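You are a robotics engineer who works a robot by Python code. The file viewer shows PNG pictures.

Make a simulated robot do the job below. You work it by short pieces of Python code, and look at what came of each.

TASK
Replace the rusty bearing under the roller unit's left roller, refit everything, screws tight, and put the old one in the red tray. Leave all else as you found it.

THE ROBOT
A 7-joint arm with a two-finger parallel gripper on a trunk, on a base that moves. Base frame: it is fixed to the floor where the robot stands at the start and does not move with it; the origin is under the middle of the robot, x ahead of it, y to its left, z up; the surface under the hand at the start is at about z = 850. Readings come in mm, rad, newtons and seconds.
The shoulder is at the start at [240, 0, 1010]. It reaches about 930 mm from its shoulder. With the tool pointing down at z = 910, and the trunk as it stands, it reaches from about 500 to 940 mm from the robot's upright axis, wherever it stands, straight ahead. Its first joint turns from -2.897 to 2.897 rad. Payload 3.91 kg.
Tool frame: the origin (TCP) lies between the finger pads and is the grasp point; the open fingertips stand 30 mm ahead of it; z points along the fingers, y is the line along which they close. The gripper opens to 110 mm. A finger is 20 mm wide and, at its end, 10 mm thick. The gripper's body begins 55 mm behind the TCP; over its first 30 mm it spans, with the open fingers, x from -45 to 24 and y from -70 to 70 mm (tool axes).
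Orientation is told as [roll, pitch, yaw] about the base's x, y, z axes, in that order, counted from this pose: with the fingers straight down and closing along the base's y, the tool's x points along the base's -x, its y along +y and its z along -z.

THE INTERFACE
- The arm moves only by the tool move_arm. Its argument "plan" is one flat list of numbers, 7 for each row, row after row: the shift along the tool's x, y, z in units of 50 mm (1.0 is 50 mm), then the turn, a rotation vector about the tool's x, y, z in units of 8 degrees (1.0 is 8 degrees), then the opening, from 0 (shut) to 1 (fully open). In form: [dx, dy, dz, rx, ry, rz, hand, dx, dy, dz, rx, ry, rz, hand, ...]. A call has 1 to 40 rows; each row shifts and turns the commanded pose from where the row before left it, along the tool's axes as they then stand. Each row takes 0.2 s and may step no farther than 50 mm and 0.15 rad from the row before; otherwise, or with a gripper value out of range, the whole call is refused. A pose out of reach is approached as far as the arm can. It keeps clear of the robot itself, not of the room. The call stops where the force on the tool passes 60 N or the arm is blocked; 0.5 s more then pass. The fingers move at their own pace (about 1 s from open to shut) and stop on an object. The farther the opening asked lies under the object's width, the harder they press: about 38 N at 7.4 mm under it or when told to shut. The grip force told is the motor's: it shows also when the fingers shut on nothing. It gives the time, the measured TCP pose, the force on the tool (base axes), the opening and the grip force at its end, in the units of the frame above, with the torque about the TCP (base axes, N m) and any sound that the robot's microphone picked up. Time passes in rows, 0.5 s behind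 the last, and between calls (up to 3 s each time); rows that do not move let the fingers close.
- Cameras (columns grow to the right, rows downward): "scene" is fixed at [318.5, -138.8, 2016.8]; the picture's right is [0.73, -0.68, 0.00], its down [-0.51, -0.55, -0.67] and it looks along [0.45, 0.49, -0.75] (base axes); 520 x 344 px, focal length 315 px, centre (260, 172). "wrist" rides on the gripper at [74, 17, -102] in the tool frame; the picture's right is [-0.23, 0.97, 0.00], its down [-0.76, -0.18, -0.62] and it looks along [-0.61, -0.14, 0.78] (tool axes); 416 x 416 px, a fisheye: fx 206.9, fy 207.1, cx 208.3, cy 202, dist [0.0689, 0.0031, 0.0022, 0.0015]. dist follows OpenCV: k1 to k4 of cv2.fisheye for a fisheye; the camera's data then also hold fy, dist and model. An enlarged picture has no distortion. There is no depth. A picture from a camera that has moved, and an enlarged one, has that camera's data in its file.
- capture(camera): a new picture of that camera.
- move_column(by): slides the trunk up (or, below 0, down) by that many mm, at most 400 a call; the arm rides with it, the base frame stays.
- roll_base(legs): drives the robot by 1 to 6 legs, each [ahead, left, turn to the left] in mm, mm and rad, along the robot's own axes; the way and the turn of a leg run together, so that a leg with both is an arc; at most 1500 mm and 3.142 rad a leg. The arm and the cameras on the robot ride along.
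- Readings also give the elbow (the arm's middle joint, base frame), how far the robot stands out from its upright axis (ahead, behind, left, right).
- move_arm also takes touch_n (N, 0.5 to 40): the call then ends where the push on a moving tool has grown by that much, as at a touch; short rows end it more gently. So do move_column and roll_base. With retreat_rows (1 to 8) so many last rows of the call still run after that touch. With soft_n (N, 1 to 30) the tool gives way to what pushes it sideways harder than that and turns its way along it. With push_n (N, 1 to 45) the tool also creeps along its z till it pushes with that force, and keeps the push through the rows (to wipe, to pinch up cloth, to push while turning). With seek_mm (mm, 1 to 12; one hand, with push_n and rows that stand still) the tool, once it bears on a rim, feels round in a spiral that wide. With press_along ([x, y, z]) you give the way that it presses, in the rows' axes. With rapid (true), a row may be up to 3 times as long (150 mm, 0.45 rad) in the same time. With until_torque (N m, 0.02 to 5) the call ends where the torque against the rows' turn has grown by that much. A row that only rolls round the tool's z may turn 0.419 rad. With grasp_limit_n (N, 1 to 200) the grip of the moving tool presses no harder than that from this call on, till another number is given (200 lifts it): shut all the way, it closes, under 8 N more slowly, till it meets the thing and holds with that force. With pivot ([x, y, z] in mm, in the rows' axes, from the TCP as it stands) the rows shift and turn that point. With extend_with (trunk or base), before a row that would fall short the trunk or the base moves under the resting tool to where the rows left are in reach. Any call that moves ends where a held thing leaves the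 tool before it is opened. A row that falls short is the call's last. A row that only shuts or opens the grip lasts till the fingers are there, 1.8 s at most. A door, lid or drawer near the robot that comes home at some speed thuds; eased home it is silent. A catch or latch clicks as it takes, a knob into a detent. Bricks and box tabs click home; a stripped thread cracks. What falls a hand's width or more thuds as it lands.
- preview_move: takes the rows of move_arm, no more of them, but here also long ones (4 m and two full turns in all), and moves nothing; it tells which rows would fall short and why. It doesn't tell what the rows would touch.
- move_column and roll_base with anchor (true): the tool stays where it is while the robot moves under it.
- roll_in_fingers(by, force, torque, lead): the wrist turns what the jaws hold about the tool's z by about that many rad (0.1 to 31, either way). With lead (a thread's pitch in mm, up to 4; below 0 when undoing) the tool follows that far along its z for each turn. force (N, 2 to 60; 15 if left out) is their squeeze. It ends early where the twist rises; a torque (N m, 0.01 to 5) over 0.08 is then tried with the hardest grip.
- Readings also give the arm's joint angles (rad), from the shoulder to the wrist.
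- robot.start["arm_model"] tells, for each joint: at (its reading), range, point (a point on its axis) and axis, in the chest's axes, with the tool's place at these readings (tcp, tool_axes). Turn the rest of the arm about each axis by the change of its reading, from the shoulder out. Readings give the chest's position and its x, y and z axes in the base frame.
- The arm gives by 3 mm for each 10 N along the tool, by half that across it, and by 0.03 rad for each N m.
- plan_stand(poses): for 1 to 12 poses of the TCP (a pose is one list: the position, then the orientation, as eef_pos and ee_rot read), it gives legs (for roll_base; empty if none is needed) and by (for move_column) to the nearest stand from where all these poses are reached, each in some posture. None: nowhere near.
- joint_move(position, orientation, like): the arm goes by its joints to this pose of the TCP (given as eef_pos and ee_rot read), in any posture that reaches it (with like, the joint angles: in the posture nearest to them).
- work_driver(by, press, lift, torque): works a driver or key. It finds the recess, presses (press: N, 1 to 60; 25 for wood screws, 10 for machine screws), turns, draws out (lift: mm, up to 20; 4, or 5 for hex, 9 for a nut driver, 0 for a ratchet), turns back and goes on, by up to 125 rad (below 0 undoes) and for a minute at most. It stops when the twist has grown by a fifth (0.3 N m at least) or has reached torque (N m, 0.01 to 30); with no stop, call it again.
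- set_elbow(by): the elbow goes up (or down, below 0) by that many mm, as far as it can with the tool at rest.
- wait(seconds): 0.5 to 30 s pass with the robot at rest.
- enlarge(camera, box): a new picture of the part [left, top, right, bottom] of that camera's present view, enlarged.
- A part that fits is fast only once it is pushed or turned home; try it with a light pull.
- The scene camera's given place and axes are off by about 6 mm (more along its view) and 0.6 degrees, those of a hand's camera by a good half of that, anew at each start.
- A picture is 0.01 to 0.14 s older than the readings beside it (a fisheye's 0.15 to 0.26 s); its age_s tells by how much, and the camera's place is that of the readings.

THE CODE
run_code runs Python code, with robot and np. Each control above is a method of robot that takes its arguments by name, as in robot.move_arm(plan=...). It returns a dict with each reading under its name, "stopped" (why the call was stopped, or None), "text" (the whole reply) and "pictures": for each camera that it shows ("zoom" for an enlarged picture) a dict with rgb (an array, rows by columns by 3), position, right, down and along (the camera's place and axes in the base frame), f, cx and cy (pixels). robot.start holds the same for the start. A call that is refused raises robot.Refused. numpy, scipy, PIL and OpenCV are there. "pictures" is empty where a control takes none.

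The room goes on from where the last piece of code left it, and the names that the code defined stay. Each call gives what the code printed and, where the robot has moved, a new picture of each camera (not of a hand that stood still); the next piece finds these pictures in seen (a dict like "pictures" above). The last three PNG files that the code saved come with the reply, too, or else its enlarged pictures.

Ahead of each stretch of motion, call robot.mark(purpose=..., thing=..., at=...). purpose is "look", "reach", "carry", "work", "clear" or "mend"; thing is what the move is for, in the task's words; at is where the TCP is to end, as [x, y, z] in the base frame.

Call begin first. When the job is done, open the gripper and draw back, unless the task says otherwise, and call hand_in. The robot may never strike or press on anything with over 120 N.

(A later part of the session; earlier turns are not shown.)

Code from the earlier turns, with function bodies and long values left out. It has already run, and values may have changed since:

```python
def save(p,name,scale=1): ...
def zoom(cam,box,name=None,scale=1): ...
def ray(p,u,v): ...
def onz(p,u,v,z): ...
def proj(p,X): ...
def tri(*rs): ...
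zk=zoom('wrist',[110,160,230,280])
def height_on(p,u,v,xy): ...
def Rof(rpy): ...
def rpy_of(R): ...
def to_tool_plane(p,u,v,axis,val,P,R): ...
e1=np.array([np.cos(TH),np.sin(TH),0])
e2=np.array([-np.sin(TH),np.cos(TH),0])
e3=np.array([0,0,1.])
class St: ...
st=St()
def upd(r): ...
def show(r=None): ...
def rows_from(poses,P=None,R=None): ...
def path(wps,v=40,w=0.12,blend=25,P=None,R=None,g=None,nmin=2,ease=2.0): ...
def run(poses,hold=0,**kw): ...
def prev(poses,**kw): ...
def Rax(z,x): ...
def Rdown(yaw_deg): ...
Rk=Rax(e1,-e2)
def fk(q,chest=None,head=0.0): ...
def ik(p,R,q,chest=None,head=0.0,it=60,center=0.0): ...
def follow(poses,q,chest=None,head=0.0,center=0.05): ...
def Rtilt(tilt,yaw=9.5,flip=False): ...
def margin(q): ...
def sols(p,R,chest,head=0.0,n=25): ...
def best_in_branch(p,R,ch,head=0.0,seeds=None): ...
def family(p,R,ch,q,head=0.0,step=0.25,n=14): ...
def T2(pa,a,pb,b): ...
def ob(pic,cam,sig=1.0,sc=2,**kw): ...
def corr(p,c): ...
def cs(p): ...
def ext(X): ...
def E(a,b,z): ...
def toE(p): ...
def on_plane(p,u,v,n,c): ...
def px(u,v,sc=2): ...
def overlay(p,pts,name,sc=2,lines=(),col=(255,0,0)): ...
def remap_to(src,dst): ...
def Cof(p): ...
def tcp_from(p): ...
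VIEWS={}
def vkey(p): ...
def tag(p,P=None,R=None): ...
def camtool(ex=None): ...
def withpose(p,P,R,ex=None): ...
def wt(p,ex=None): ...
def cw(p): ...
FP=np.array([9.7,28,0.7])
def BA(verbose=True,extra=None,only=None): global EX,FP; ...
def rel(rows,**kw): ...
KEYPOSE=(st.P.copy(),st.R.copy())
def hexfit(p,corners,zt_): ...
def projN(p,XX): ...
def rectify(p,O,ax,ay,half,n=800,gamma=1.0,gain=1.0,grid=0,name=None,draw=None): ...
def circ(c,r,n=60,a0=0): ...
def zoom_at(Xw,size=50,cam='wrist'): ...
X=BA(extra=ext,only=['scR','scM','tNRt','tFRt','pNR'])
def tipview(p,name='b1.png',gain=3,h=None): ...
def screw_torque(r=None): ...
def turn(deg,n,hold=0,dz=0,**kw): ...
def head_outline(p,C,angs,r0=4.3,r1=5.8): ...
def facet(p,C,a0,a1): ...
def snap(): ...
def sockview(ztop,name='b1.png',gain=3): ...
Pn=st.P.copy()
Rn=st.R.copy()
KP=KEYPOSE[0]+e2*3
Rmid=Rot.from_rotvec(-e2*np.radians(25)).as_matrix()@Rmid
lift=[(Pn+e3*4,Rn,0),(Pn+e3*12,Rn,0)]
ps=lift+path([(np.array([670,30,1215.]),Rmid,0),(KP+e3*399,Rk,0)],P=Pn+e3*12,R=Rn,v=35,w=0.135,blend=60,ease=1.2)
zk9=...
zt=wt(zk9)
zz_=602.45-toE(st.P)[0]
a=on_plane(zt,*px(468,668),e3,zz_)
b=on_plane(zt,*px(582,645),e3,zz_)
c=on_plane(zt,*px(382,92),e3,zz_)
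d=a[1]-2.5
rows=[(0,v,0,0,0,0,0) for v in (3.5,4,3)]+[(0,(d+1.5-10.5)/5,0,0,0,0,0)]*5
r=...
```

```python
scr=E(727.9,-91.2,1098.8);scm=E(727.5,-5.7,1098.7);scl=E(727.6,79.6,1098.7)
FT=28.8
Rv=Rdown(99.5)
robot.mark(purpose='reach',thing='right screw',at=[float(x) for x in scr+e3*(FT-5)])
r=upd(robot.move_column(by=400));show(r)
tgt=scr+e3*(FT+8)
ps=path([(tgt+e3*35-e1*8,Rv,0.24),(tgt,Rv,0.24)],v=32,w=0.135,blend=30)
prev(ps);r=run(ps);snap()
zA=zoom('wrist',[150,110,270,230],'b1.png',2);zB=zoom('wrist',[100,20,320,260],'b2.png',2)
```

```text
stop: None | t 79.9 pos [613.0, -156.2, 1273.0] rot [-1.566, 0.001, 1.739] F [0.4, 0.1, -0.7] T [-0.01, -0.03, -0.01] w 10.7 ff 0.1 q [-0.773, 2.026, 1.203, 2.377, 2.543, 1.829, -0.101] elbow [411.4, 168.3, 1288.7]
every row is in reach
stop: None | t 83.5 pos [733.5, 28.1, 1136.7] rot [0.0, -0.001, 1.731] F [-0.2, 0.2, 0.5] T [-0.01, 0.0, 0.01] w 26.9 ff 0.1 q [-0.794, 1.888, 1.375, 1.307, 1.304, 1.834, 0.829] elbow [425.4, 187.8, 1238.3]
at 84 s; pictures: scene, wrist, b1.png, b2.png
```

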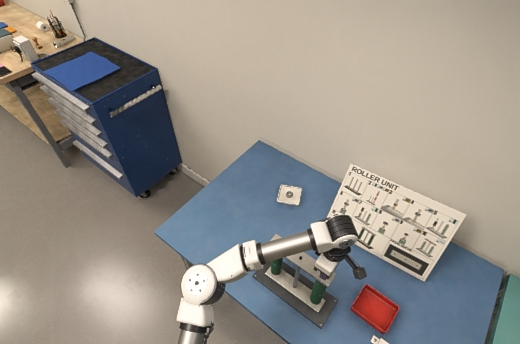

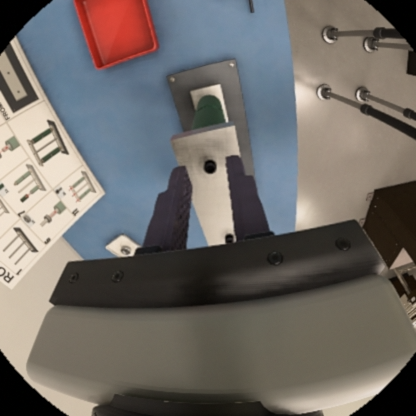

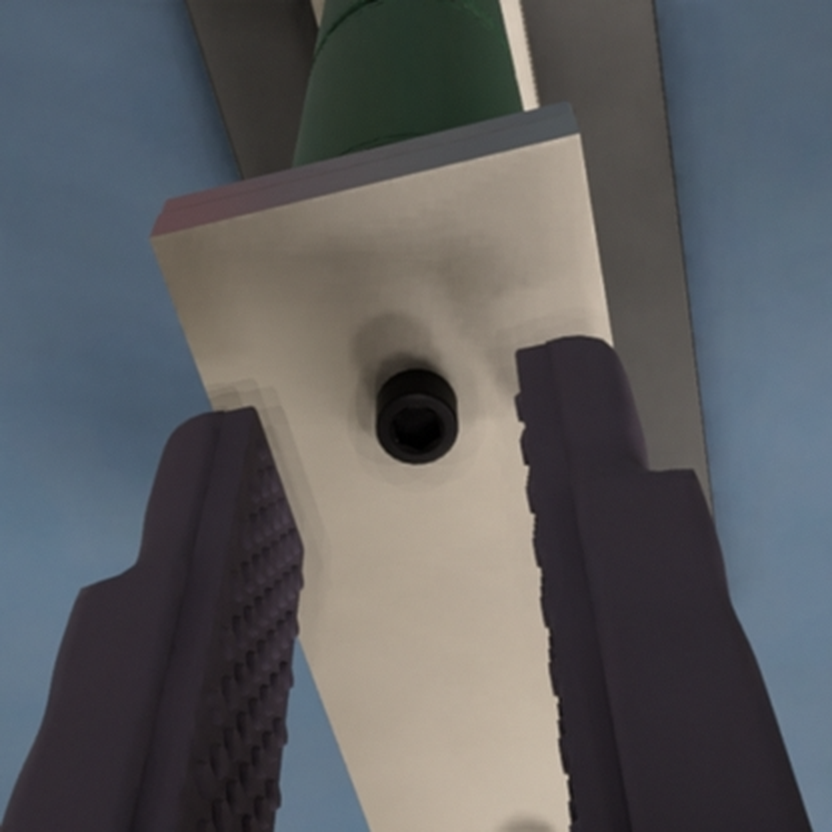

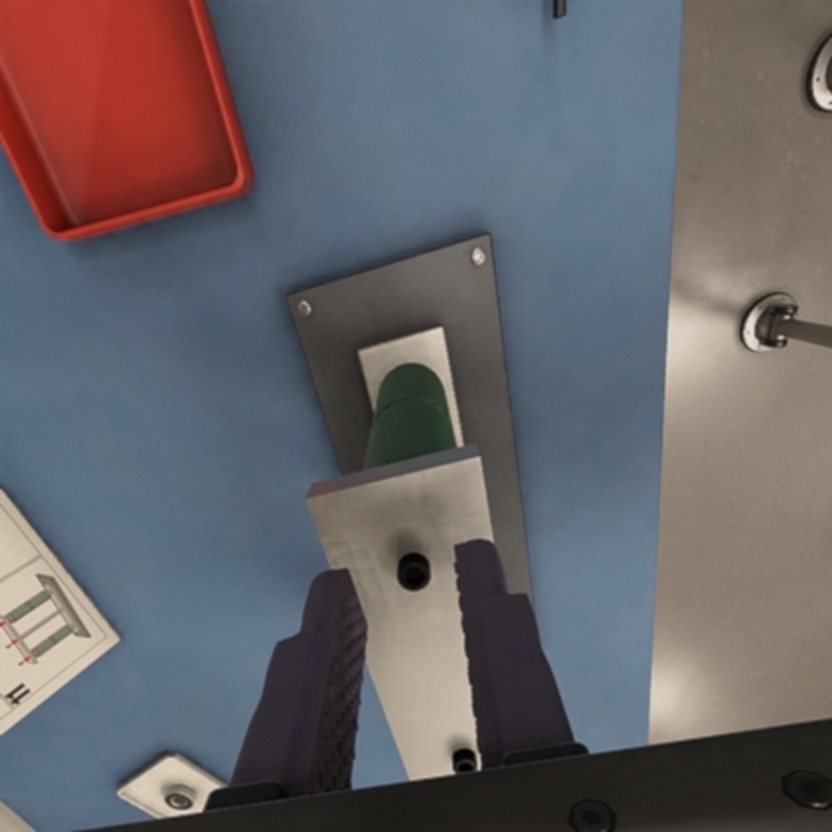

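```python
zt=wt(zA)
for z_ in (42,43,44,45,46):
    a=on_plane(zt,*px(149,238),e3,z_);b=on_plane(zt,*px(580,134),e3,z_);s=on_plane(zt,*px(417,428),e3,z_-6.2)
    print(z_,a,b,'w %.2f'%np.linalg.norm(a-b),'screw',s)
print('by reading',st.P[2]-1092.65, 'screw',st.R.T@(scr-st.P))
for uv,sx,sy in [((254,407),1,-1),((303,549),-1,-1),((516,351),1,1)]: print(on_plane(zt,*px(*uv),e3,FP[1]))
_=rectify(zt,[0,0,38],[0,1,0],[1,0,0],8,gain=4,gamma=0.8,grid=1,name='b1.png')
```

```text
42 [ 25.46 -22.64  42.  ] [25.73 24.86 42.  ] w 47.50 screw [-0.73  1.37 35.8 ]
43 [ 25.12 -22.93  43.  ] [25.39 24.91 43.  ] w 47.84 screw [-1.28  1.25 36.8 ]
44 [ 24.79 -23.21  44.  ] [25.06 24.96 44.  ] w 48.18 screw [-1.82  1.13 37.8 ]
45 [ 24.45 -23.5   45.  ] [24.72 25.01 45.  ] w 48.51 screw [-2.37  1.01 38.8 ]
46 [ 24.11 -23.78  46.  ] [24.38 25.06 46.  ] w 48.85 screw [-2.92  0.89 39.8 ]
by reading 44.660306005321445 screw [-2.21 -0.12 38.51]
[  9.57 -14.34  28.87]
[ -9.46 -14.3   28.87]
[ 9.59 14.34 28.87]
at 84 s; pictures: b1.png
```

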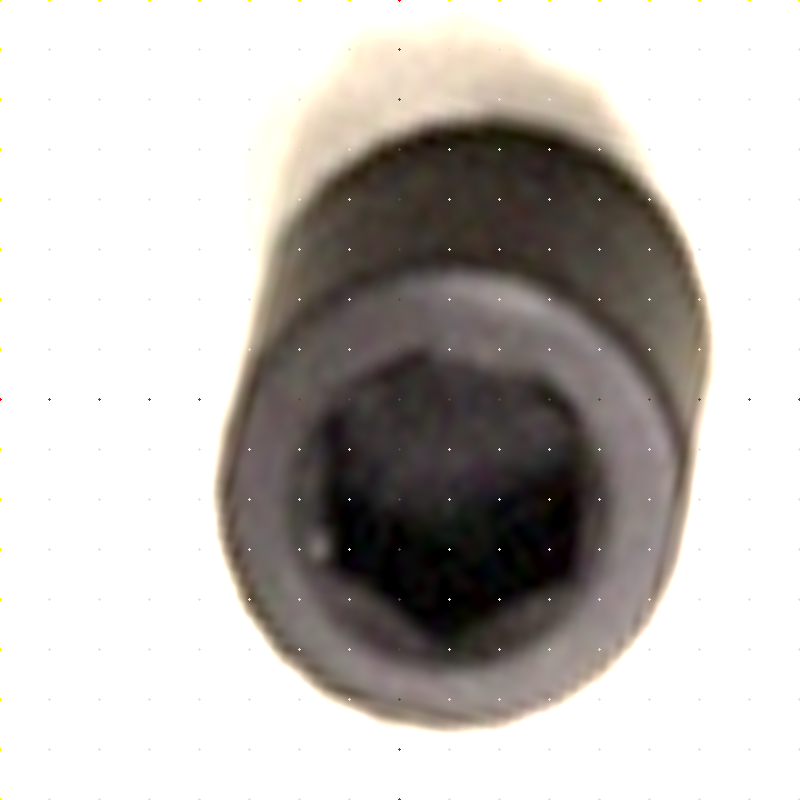

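```python
G=0.17
r=rel([(-0.6,0.45,2.5,0,0,0,G),(-0.7,0.5,3.5,0,0,0,G),(-0.4,0.25,3.5,0,0,0,G),(0,0,2.5,0,0,0,G),(0,0,1.9,0,0,0,G)],touch_n=3);snap()
def headview(ztop,name='b1.png',half=8,gain=4):
    p=zoom('wrist',[180,145,235,200]);zt_=st.P[2]-ztop;print('head top at tool z %.1f'%zt_)
    rectify(wt(p),[0,0,zt_],[0,1,0],[1,0,0],half,gain=gain,gamma=0.8,grid=1,name=name,draw=[circ((0,0),4.83)]);return p
p=headview(1098.8);zA=zoom('wrist',[150,110,270,230],'b2.png',2)
```

```text
stop: None | t 84.9 pos [731.2, 30.0, 1122.3] rot [0.0, 0.001, 1.731] F [-0.6, 0.0, 0.2] T [-0.03, -0.01, 0.02] w 18.8 ff 0.1 q [-0.812, 1.869, 1.384, 1.342, 1.314, 1.813, 0.819] elbow [423.8, 195.1, 1230.1]
head top at tool z 24.4
at 85 s; pictures: scene, wrist, b1.png, b2.png
```

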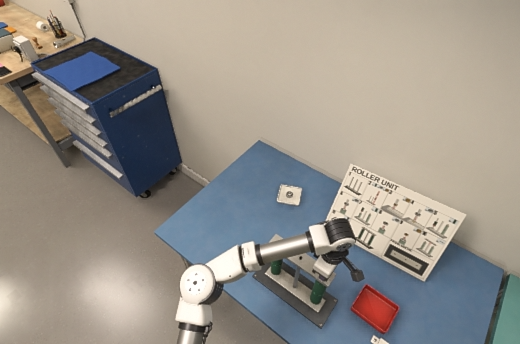

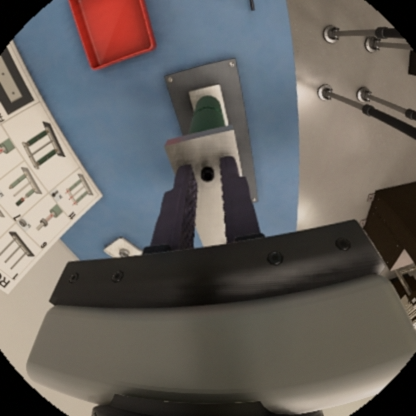

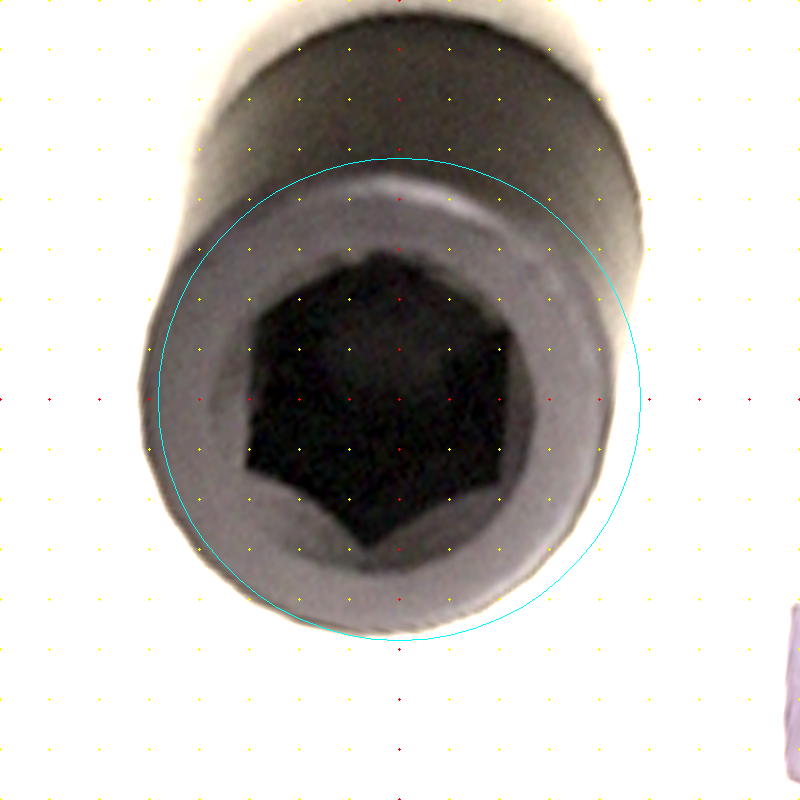

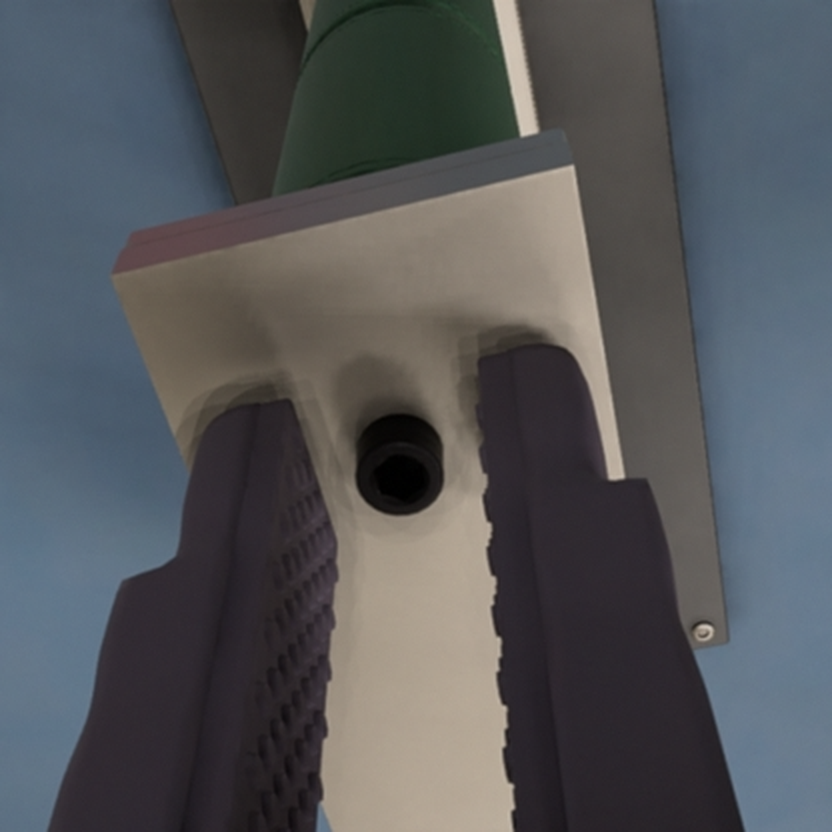

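```python
zt=wt(zA)
for z_ in (29,30,31,32):
    a=on_plane(zt,*px(110,274),e3,z_);b=on_plane(zt,*px(574,165),e3,z_);print(z_,a,b,'w %.2f'%np.linalg.norm(a-b))
robot.mark(purpose='work',thing='right screw: unscrew it',at=[float(x) for x in st.P+e3*8])
Pb=st.P.copy()
r=robot.roll_in_fingers(by=-31,force=15,lead=-1.0);upd(r);print(r['text'])
snap();zA=zoom('wrist',[150,110,270,230],'b2.png',2)
```

```text
29 [ 27.21 -24.06  29.  ] [27.33 23.2  29.  ] w 47.26
30 [ 26.85 -24.39  30.  ] [26.98 23.24 30.  ] w 47.63
31 [ 26.49 -24.71  31.  ] [26.62 23.29 31.  ] w 48.00
32 [ 26.14 -25.04  32.  ] [26.26 23.33 32.  ] w 48.37
t: 154.8
eef_pos: [731.1, 30.1, 1125.7]
ee_rot: [0.007, -0.001, -1.057]
force: [0.5, 0.9, 0.0]
mean force: [0.2, -0.11, -0.21]
wrist_torque: [0.0, 0.01, 0.01]
width: 15.3
finger_force: 0.2
joint angles: [-0.822, 2.1, 1.66, 1.339, 1.04, 1.607, -2.588]
elbow: [404.3, 174.6, 1299.9]
trunk travel left (down, up): [-635.0, 47.0]
robot x, y, heading: [-75.8, -25.9, -0.002]
stands out: [869.0, 340.0, 340.0, 340.0]
chest position: [63.1, -28.2, 1119.7]
chest axes: [[1.0, 0.0, 0.0], [0.0, 1.0, 0.0], [0.0, 0.0, 1.0]]
fingers rolled: -19.199
strokes: 7
at 155 s; pictures: scene, wrist, b2.png
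```

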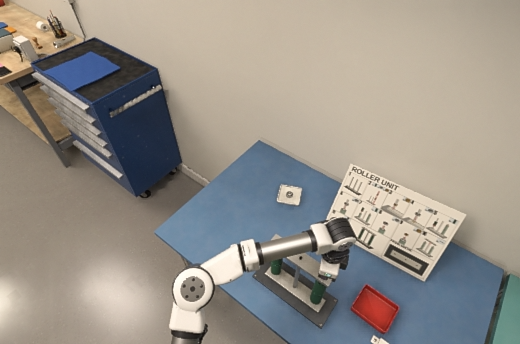

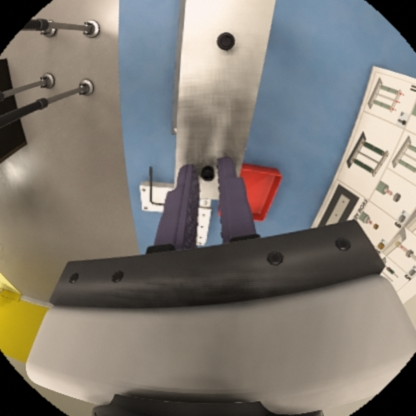

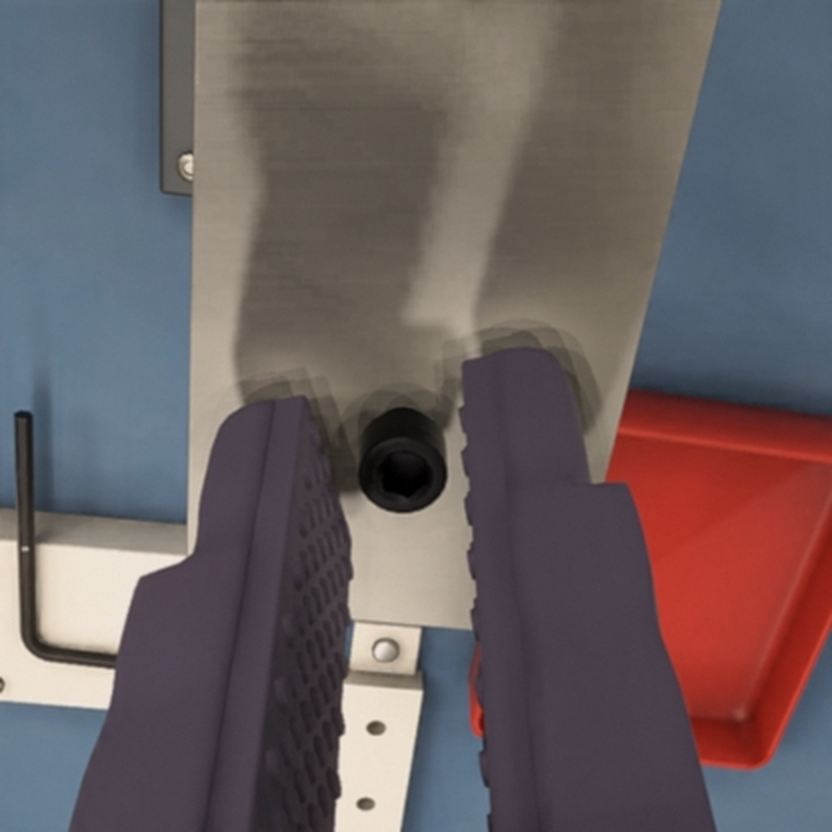

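```python
def roll(by,**kw):
    r=robot.roll_in_fingers(by=by,**kw);upd(r);st.g=r['width']/110;show(r)
    print({k:v for k,v in r.items() if k not in ('text','pictures','eef_pos','ee_rot','force','wrist_torque','width','finger_force','joint angles','elbow','chest axes','stands out','robot x, y, heading','trunk travel left (down, up)','t')});return r
r=roll(-31,force=15,lead=-1.0)
snap();zA=zoom('wrist',[150,110,270,230],'b2.png',2)
zz=zoom_at(scr,45,'scene');save(zz,'b1.png',2)
```

```text
stop: it has come off its thread and is still held | t 182.4 pos [730.1, 31.6, 1131.1] rot [0.005, 0.002, -1.06] F [0.0, -0.3, -0.1] T [-0.01, -0.01, 0.01] w 8.5 ff 24.2 q [-0.822, 2.037, 1.567, 1.328, 1.122, 1.681, -2.615] elbow [407.9, 184.6, 1280.8]
{'stopped': 'it has come off its thread and is still held', 'chest position': [63.1, -28.2, 1119.8], 'fingers rolled': -6.283, 'strokes': 3}
at 182 s; pictures: scene, wrist, b2.png, b1.png
```

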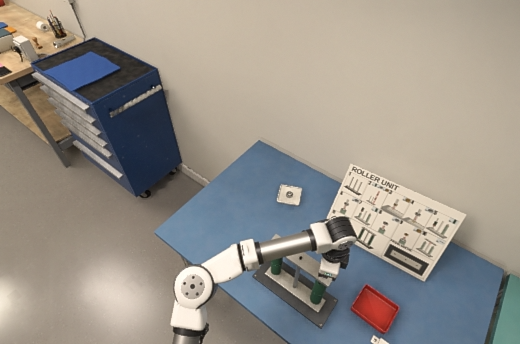

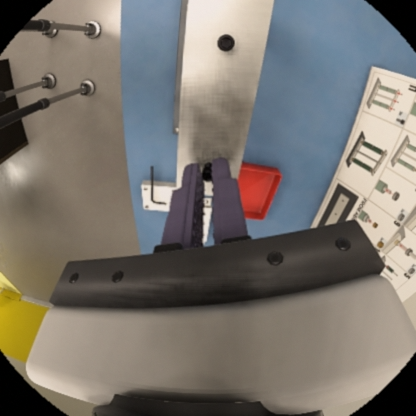

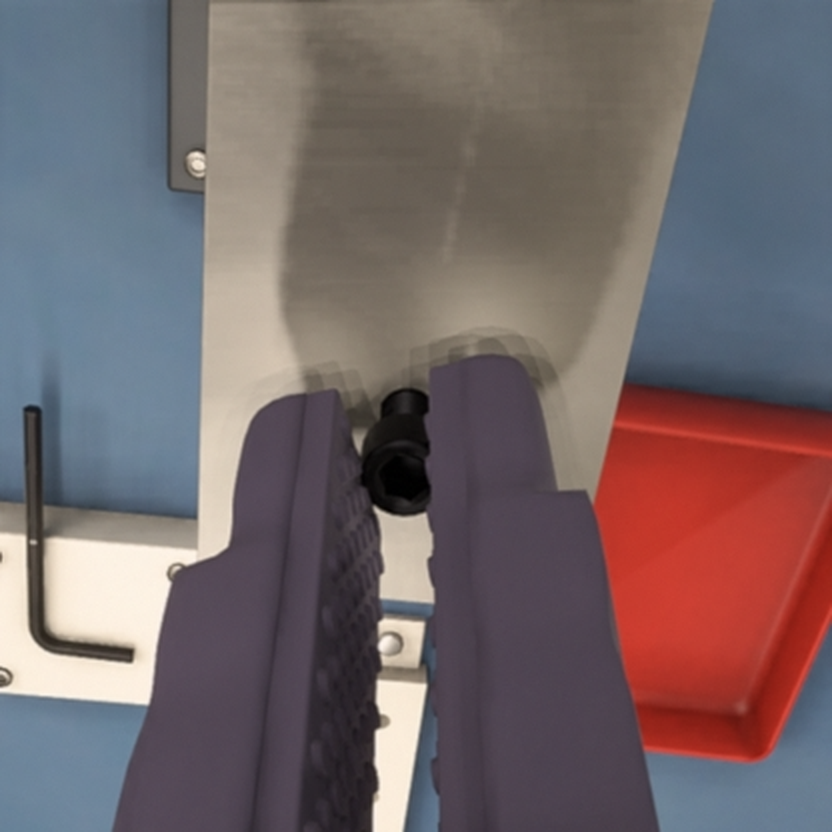

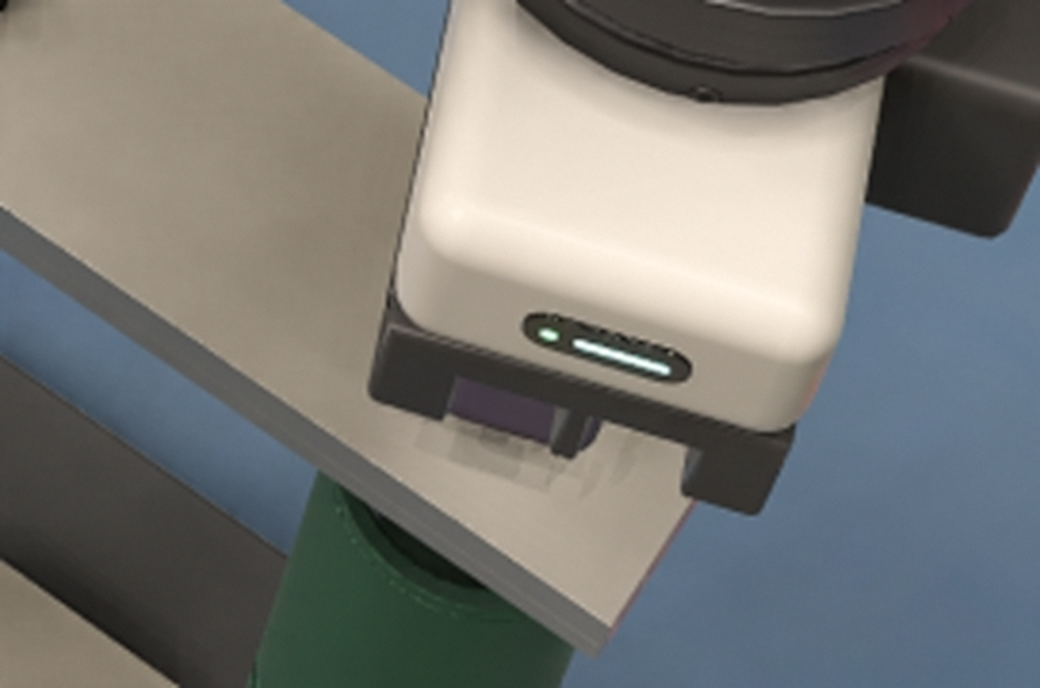

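```python
for z_ in (858,862,866):
    print(z_,[toE(onz(cw(zk),*px(*uv),z_)) for uv in [(351,509),(256,538),(164,565)]],toE(onz(cw(zA),*px(381,721),z_)))
H=[onz(cw(zk),*px(*uv),861) for uv in [(351,509),(256,538),(164,565)]]
Pn=st.P.copy();Rn=st.R.copy();Rv=Rdown(279.5)
tgt=H[0]+e3*(42+12)
lift=[(Pn+e3*4,Rn,0),(Pn+e3*11,Rn,0),(Pn+e3*20,Rn,0)]
ps=lift+path([(Pn+e3*25-e2*110+e1*10,Rv,0),(tgt+e3*50,Rv,0),(tgt,Rv,0)],P=Pn+e3*20,R=Rn,v=38,blend=60,ease=1.5)
print(len(ps));prev(ps);print(follow(ps,np.array(st.r['joint angles']),st.r['chest position']))
```

```text
858 [array([ 749.04, -347.46,  858.  ]), array([ 749.16, -387.84,  858.  ]), array([ 748.76, -428.22,  858.  ])] [ 747.66 -346.43  858.  ]
862 [array([ 745.53, -344.31,  862.  ]), array([ 745.64, -384.18,  862.  ]), array([ 745.25, -424.05,  862.  ])] [ 747.34 -342.88  862.  ]
866 [array([ 742.01, -341.17,  866.  ]), array([ 742.12, -380.52,  866.  ]), array([ 741.73, -419.88,  866.  ])] [ 747.02 -339.34  866.  ]
16
every row is in reach
(array([-0.23,  1.66,  1.72,  1.05,  1.42,  1.49, -2.55]), np.float64(0.0019307131266730357), np.float64(0.13601705472349135), array([[ 163.1 ,  -28.2 , 1219.8 ],
       [ 163.1 ,  -28.2 , 1119.8 ],
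       [ 267.9 ,   -3.75, 1129.07],
       [ 520.75,   19.49, 1145.6 ],
       [ 625.31,  -40.17, 1140.98],
       [ 793.07, -217.16, 1120.  ],
       [ 793.08, -217.18, 1050.  ]]))
at 182 s; pictures: scene, wrist
```

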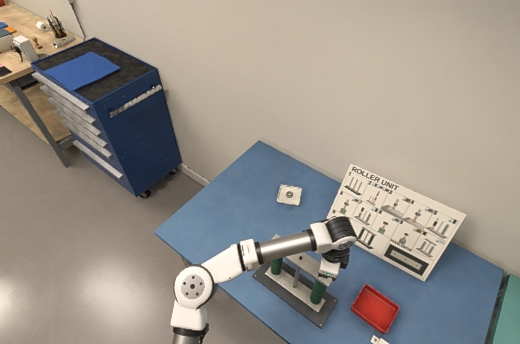

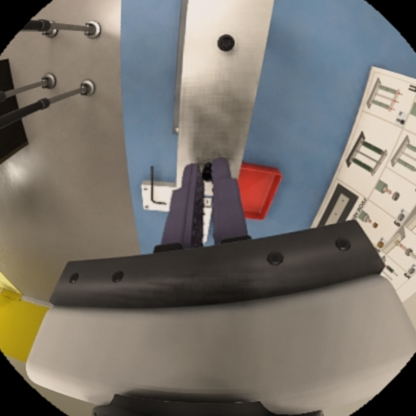

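```python
H=[E(747.2,-345.2,860),E(747.2,-385.4,860),E(747.2,-425.6,860)]
tgt=H[0]+e3*(42+8)
robot.mark(purpose='carry',thing='right screw to the screw strip',at=[float(x) for x in H[0]+e3*32])
ps=lift+path([(Pn+e3*25-e2*110+e1*10,Rv,0),(tgt+e3*50,Rv,0),(tgt,Rv,0)],P=Pn+e3*20,R=Rn,v=36,blend=60,ease=2)
r=run(ps);snap();zA=zoom('wrist',[150,110,270,230],'b2.png',2);zB=zoom('wrist',[185,140,235,190],'b1.png',2)
```

```text
stop: None | t 186.1 pos [794.2, -218.2, 909.9] rot [-0.001, 0.002, -1.404] F [0.0, 0.1, 0.1] T [-0.03, -0.04, 0.03] w 8.5 ff 24.4 q [-0.213, 1.689, 1.794, 1.042, 1.354, 1.442, -2.539] elbow [522.1, 14.4, 1154.3]
at 186 s; pictures: scene, wrist, b2.png, b1.png
```

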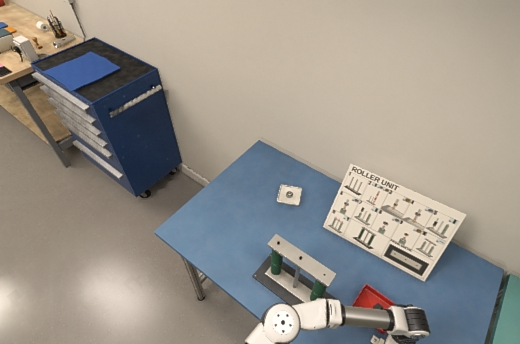

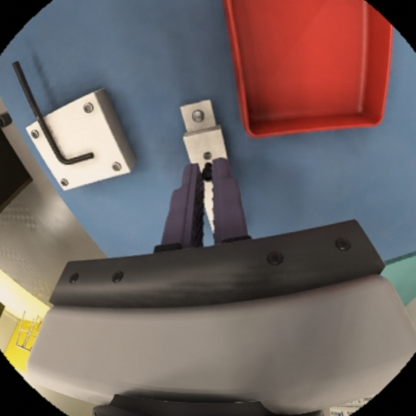

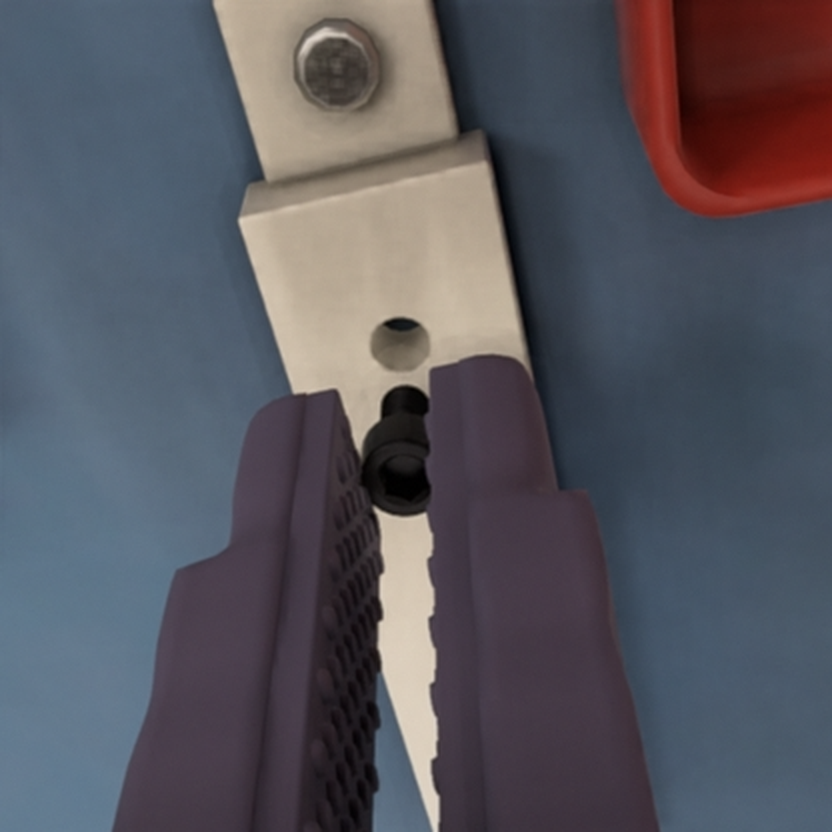

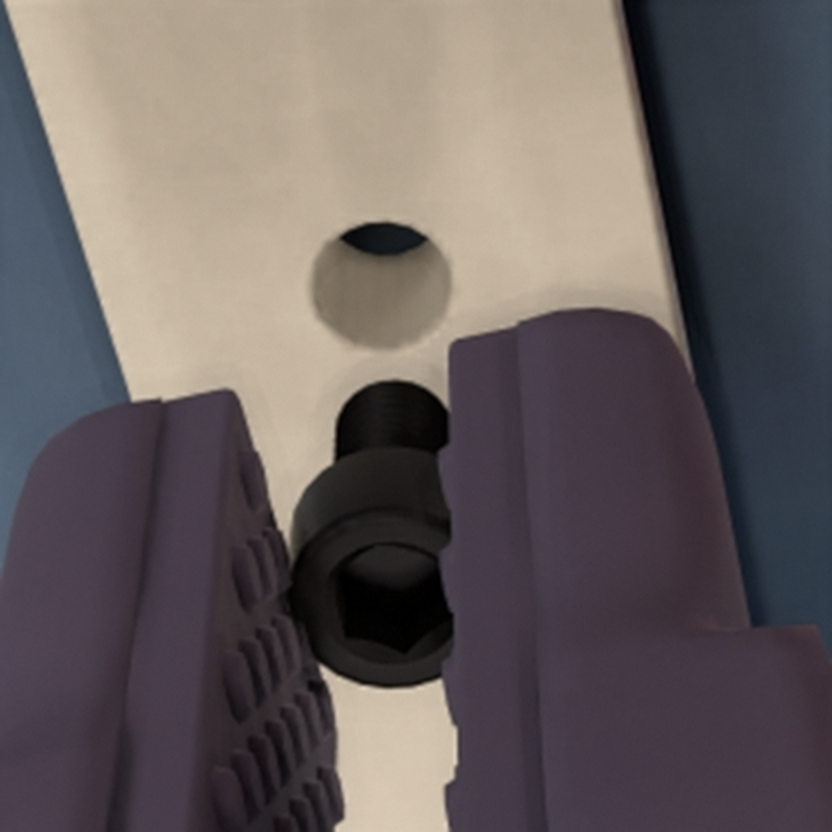

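```python
def fitcircle(p,pts,z_,sc=2):
    Q=np.array([on_plane(p,*px(*uv,sc),e3,z_)[:2] for uv in pts]);A=np.c_[2*Q,np.ones(len(Q))];s=np.linalg.lstsq(A,(Q**2).sum(1),rcond=None)[0]
    return s[:2],2*np.sqrt(s[2]+s[:2]@s[:2])
zt=wt(zB)
for z_ in (48,50,52): print('hole',z_,fitcircle(zt,[(311,287),(385,222),(452,285),(383,349),(342,234),(427,238),(330,330),(430,330)],z_))
for z_ in (39,41,43): print('tip',z_,fitcircle(zt,[(336,430),(345,404),(368,385),(395,380),(425,388),(446,408)],z_))
for z_ in (24,25,26): print('head',z_,fitcircle(zt,[(291,598),(305,640),(340,676),(388,688),(435,678),(310,552),(345,522),(390,513),(435,522)],z_))
for z_ in (30,31,32): print('head base',z_,fitcircle(zt,[(291,540),(300,500),(335,460),(388,446),(437,455)],z_))
print(st.P[2]-860)
zt=wt(zA)
for z_ in (48,50,52):
    a=on_plane(zt,*px(239,218),e3,z_);b=on_plane(zt,*px(489,160),e3,z_);print(z_,a,b,np.linalg.norm(a-b))
```

```text
hole 48 (array([4.09, 0.45]), np.float64(7.121339262881066))
hole 50 (array([3.15, 0.22]), np.float64(7.218185601590875))
hole 52 (array([ 2.21, -0.01]), np.float64(7.315031940300682))
tip 39 (array([0.51, 0.32]), np.float64(5.793945623983219))
tip 41 (array([-0.54,  0.07]), np.float64(5.8778764953379055))
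tip 43 (array([-1.59, -0.19]), np.float64(5.961807366692586))
head 24 (array([-0.11,  0.12]), np.float64(9.318891194106333))
head 25 (array([-0.71, -0.02]), np.float64(9.394614700411033))
head 26 (array([-1.3 , -0.16]), np.float64(9.470338206715732))
head base 30 (array([-0.08,  0.09]), np.float64(9.593410291592189))
head base 31 (array([-0.65, -0.05]), np.float64(9.667740528248734))
head base 32 (array([-1.21, -0.18]), np.float64(9.74207076490526))
50.18294194743339
48 [ 23.31 -13.66  48.  ] [23.23 15.03 48.  ] 28.693587540525932
50 [ 22.63 -14.09  50.  ] [22.55 15.   50.  ] 29.08380471670145
52 [ 21.96 -14.51  52.  ] [21.87 14.96 52.  ] 29.474021892876966
at 186 s; pictures: none, as the robot has not moved
```

```python
r=rel([(1.3,0,1.5,0,0,0,0),(1.5,0.1,2,0,0,0,0),(0.8,0,2,0,0,0,0),(0,0,1.5,0,0,0,0)],touch_n=3);snap()
def holeview(ztop,name='b1.png',c=(-0.5,0),d=7.2,gain=1.5):
    p=zoom('wrist',[185,140,235,190]);zt_=st.P[2]-ztop;print('surface at tool z %.1f'%zt_)
    rectify(wt(p),[0,0,zt_],[0,1,0],[1,0,0],10,gain=gain,gamma=0.7,grid=1,name=name,draw=[circ((c[1],c[0]),d/2)]);return p
p=holeview(860)
```

```text
stop: stopped in row 4: the force on the tool changed by as much as was asked; the commanded pose now lies on the row's line, as far along as the tool got | t 187.6 pos [794.5, -215.3, 905.1] rot [0.0, 0.002, -1.404] F [-0.3, 0.1, 0.7] T [-0.02, -0.02, 0.03] w 8.5 ff 24.8 q [-0.223, 1.684, 1.798, 1.052, 1.358, 1.433, -2.539] elbow [520.2, 20.0, 1152.5]
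surface at tool z 44.9
at 188 s; pictures: scene, wrist, b1.png
```

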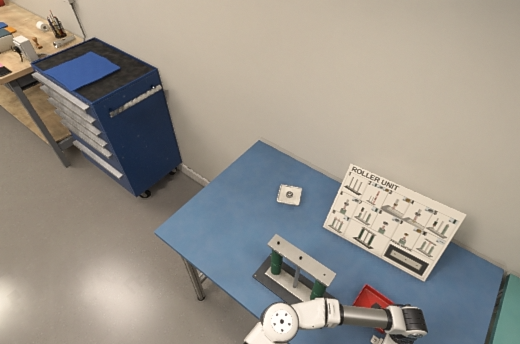

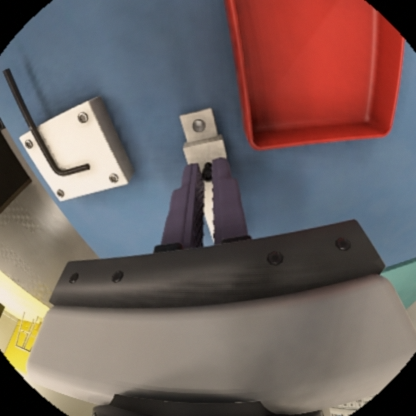

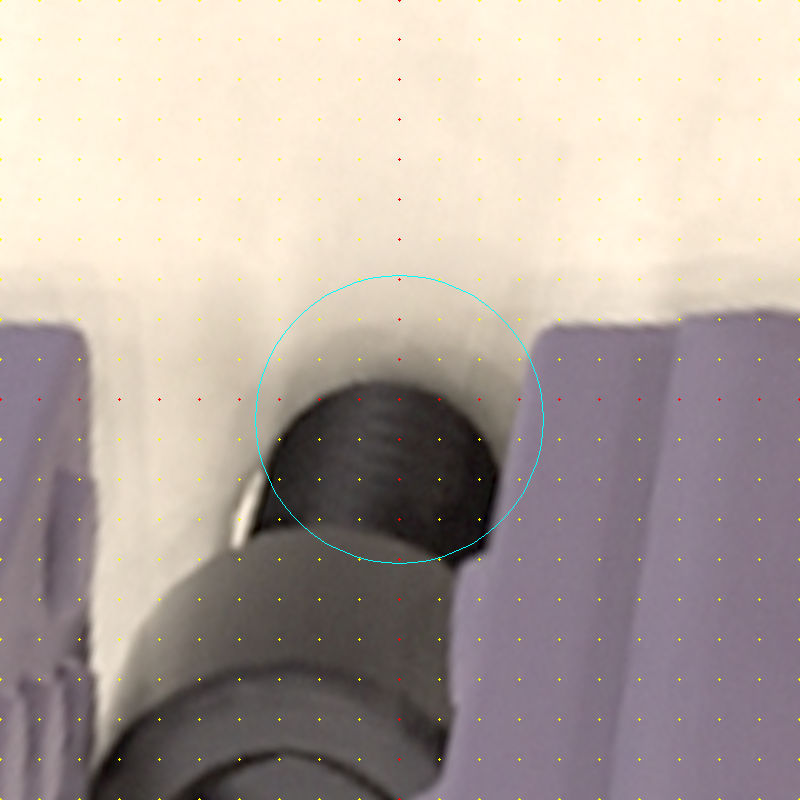

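```python
zA2=zoom('wrist',[150,110,270,230],'b2.png',2);save(p,'b1.png',2);zB2=p
print(VIEWS[vkey(zA)][0],VIEWS[vkey(zA2)][0],np.degrees(rpy_of(VIEWS[vkey(zA)][1])),np.degrees(rpy_of(VIEWS[vkey(zA2)][1])))
```

```text
[ 794.23 -218.04  910.18] [ 794.21 -214.08  904.86] [ -0.05   0.08 -80.44] [ -0.05   0.15 -80.4 ]
at 188 s; pictures: b2.png, b1.png
```

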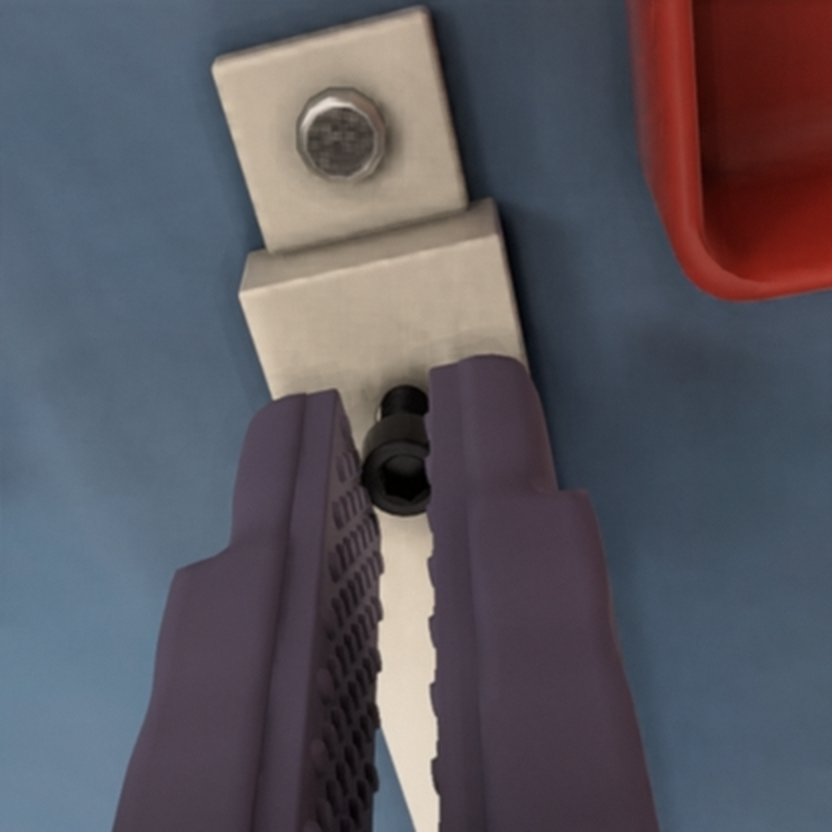

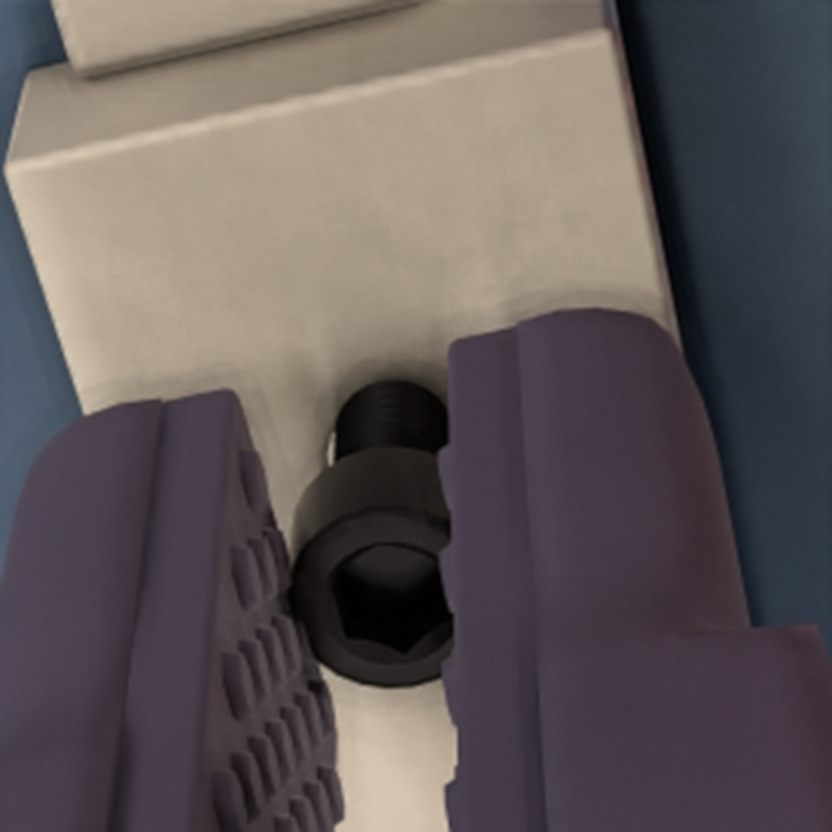

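```python
for z_ in (40,41,42,43,45):
    zt=wt(zA2);a=on_plane(zt,*px(239,293),e3,z_);b=on_plane(zt,*px(501,233),e3,z_);print(z_,a,b,np.linalg.norm(a-b))
for z_ in (46,47,48,50):
    zt=wt(zA);a=on_plane(zt,*px(239,218),e3,z_);b=on_plane(zt,*px(489,160),e3,z_);print(z_,a,b,np.linalg.norm(a-b),fitcircle(wt(zB),[(311,287),(385,222),(452,285),(383,349),(342,234),(427,238),(330,330),(430,330)],z_))
```

```text
40 [ 17.94 -14.53  40.  ] [18.01 14.95 40.  ] 29.480555164742118
41 [ 17.54 -14.77  41.  ] [17.62 14.93 41.  ] 29.692546802183248
42 [ 17.15 -15.    42.  ] [17.22 14.91 42.  ] 29.904538439624382
43 [ 16.75 -15.23  43.  ] [16.82 14.89 43.  ] 30.116530077065512
45 [ 15.96 -15.69  45.  ] [16.03 14.85 45.  ] 30.54051335194777
46 [ 23.99 -13.24  46.  ] [23.9  15.07 46.  ] 28.30337036435042 (array([5.03, 0.69]), np.float64(7.024492924171259))
47 [ 23.65 -13.45  47.  ] [23.57 15.05 47.  ] 28.498478952438177 (array([4.56, 0.57]), np.float64(7.072916093526159))
48 [ 23.31 -13.66  48.  ] [23.23 15.03 48.  ] 28.693587540525932 (array([4.09, 0.45]), np.float64(7.121339262881066))
50 [ 22.63 -14.09  50.  ] [22.55 15.   50.  ] 29.08380471670145 (array([3.15, 0.22]), np.float64(7.218185601590875))
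at 188 s; pictures: none, as the robot has not moved
```

```python
def rel(rows,hold=2,**kw):
    rows=list(rows)+[(0,0,0,0,0,0,rows[-1][6])]*hold
    plan=[]
    for r_ in rows: plan+=[r_[0]/50,r_[1]/50,r_[2]/50,r_[3]/8,r_[4]/8,r_[5]/8,r_[6]]
    r=robot.move_arm(plan=[float(x) for x in plan],**kw);st.g=rows[-1][6];upd(r);show(r);return r
def run(poses,hold=2,**kw):
    poses=list(poses)+[poses[-1]]*hold
    r=robot.move_arm(plan=rows_from(poses),**kw); st.g=poses[-1][2]; st.aim=poses[-1]; upd(r); show(r); return r
r=rel([(-0.9,0,-0.4,0,0,0,0),(-0.8,0,0,0,0,0,0),(0,0,0.8,0,0,0,0),(0,0,1.5,0,0,0,0)]+[(0,0,2.2,0,0,0,0)]*5,touch_n=3.5);snap();p=holeview(862.4,c=(-1,0))
```

```text
stop: None | t 189.9 pos [793.6, -215.9, 892.0] rot [0.0, 0.002, -1.404] F [0.1, -0.5, 0.8] T [0.03, 0.01, 0.0] w 8.5 ff 24.5 q [-0.216, 1.667, 1.808, 1.044, 1.367, 1.419, -2.538] elbow [524.6, 15.6, 1145.3]
surface at tool z 29.8
at 190 s; pictures: scene, wrist, b1.png
```

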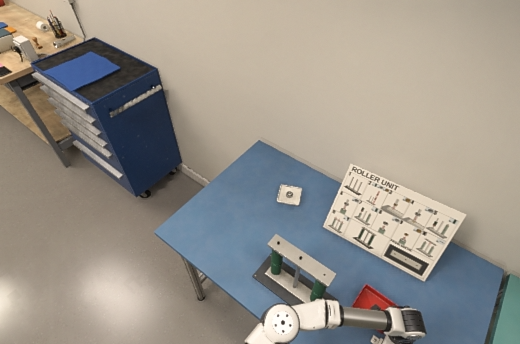

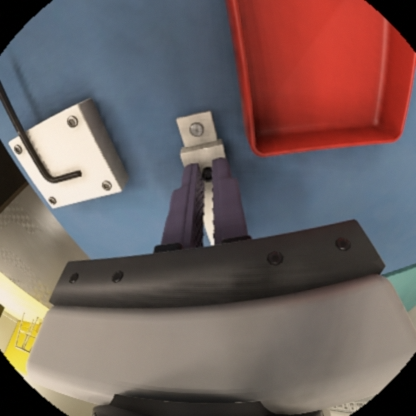

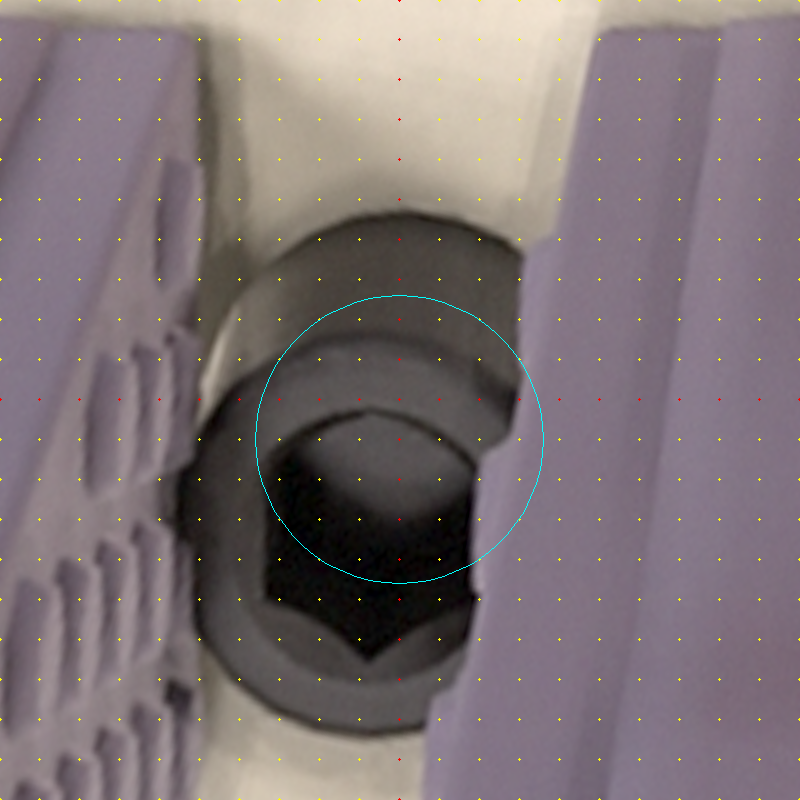

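```python
HP=[None]*3;HP[0]=(st.P.copy(),st.R.copy());print(toE(st.P))
Pn=st.P.copy();Rn=st.R.copy()
robot.mark(purpose='clear',thing='right screw',at=[float(x) for x in Pn+e3*20])
G=0.17
r=rel([(0,0,0,0,0,0,G)]*3+[(0,0,-5,0,0,0,G),(0,0,-14,0,0,0,G)],hold=0)
def to_screw(s,yaw=110):
    Pn=st.P.copy();Rn=st.R.copy();Rv=Rdown(yaw);tgt=s+e3*(FT+5)
    y0=np.degrees(rpy_of(Rn)[2])%360
    w1=E(745,-290,1040);w2=E(732,-170,1165)
    return path([(w1,Rdown(y0+(yaw-y0)*0.25),G),(w2,Rdown(y0+(yaw-y0)*0.6),G),(tgt+e3*25,Rv,G),(tgt,Rv,G)],v=38,w=0.14,blend=45)
robot.mark(purpose='reach',thing='middle screw',at=[float(x) for x in scm+e3*(FT-5)])
ps=to_screw(scm);print(len(ps),[ (np.round(toE(p)[1:])).tolist() for p,R,g in ps]);prev(ps)
```

```text
[ 747.9  -343.25  892.24]
stop: None | t 191.7 pos [795.0, -215.1, 911.8] rot [0.0, 0.002, -1.404] F [-0.2, -0.4, -0.4] T [0.0, 0.03, -0.01] w 18.1 ff 0.1 q [-0.222, 1.693, 1.794, 1.049, 1.353, 1.442, -2.538] elbow [519.1, 17.4, 1153.9]
24 [[-341.0, 918.0], [-334.0, 934.0], [-324.0, 958.0], [-314.0, 983.0], [-304.0, 1007.0], [-292.0, 1029.0], [-278.0, 1049.0], [-263.0, 1069.0], [-246.0, 1086.0], [-229.0, 1103.0], [-213.0, 1120.0], [-197.0, 1137.0], [-181.0, 1149.0], [-163.0, 1158.0], [-144.0, 1162.0], [-123.0, 1163.0], [-103.0, 1162.0], [-84.0, 1161.0], [-64.0, 1160.0], [-40.0, 1159.0], [-16.0, 1155.0], [-7.0, 1149.0], [-6.0, 1140.0], [-6.0, 1132.0]]
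every row is in reach
at 192 s; pictures: scene, wrist
```

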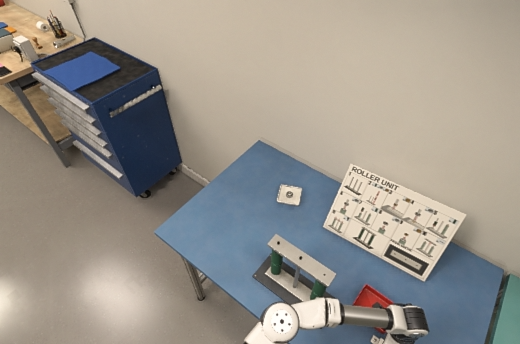

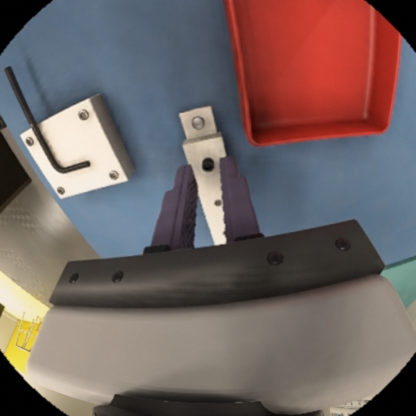

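```python
r=run(ps);snap();p=headview(1098.8)
```

```text
stop: None | t 197.1 pos [718.0, 114.4, 1131.2] rot [0.001, 0.005, 1.913] F [-0.4, 0.2, -0.1] T [0.0, 0.0, -0.02] w 18.1 ff 0.1 q [-0.951, 1.868, 1.365, 1.321, 1.321, 1.833, 0.791] elbow [389.4, 230.2, 1234.0]
head top at tool z 32.9
at 197 s; pictures: scene, wrist, b1.png
```

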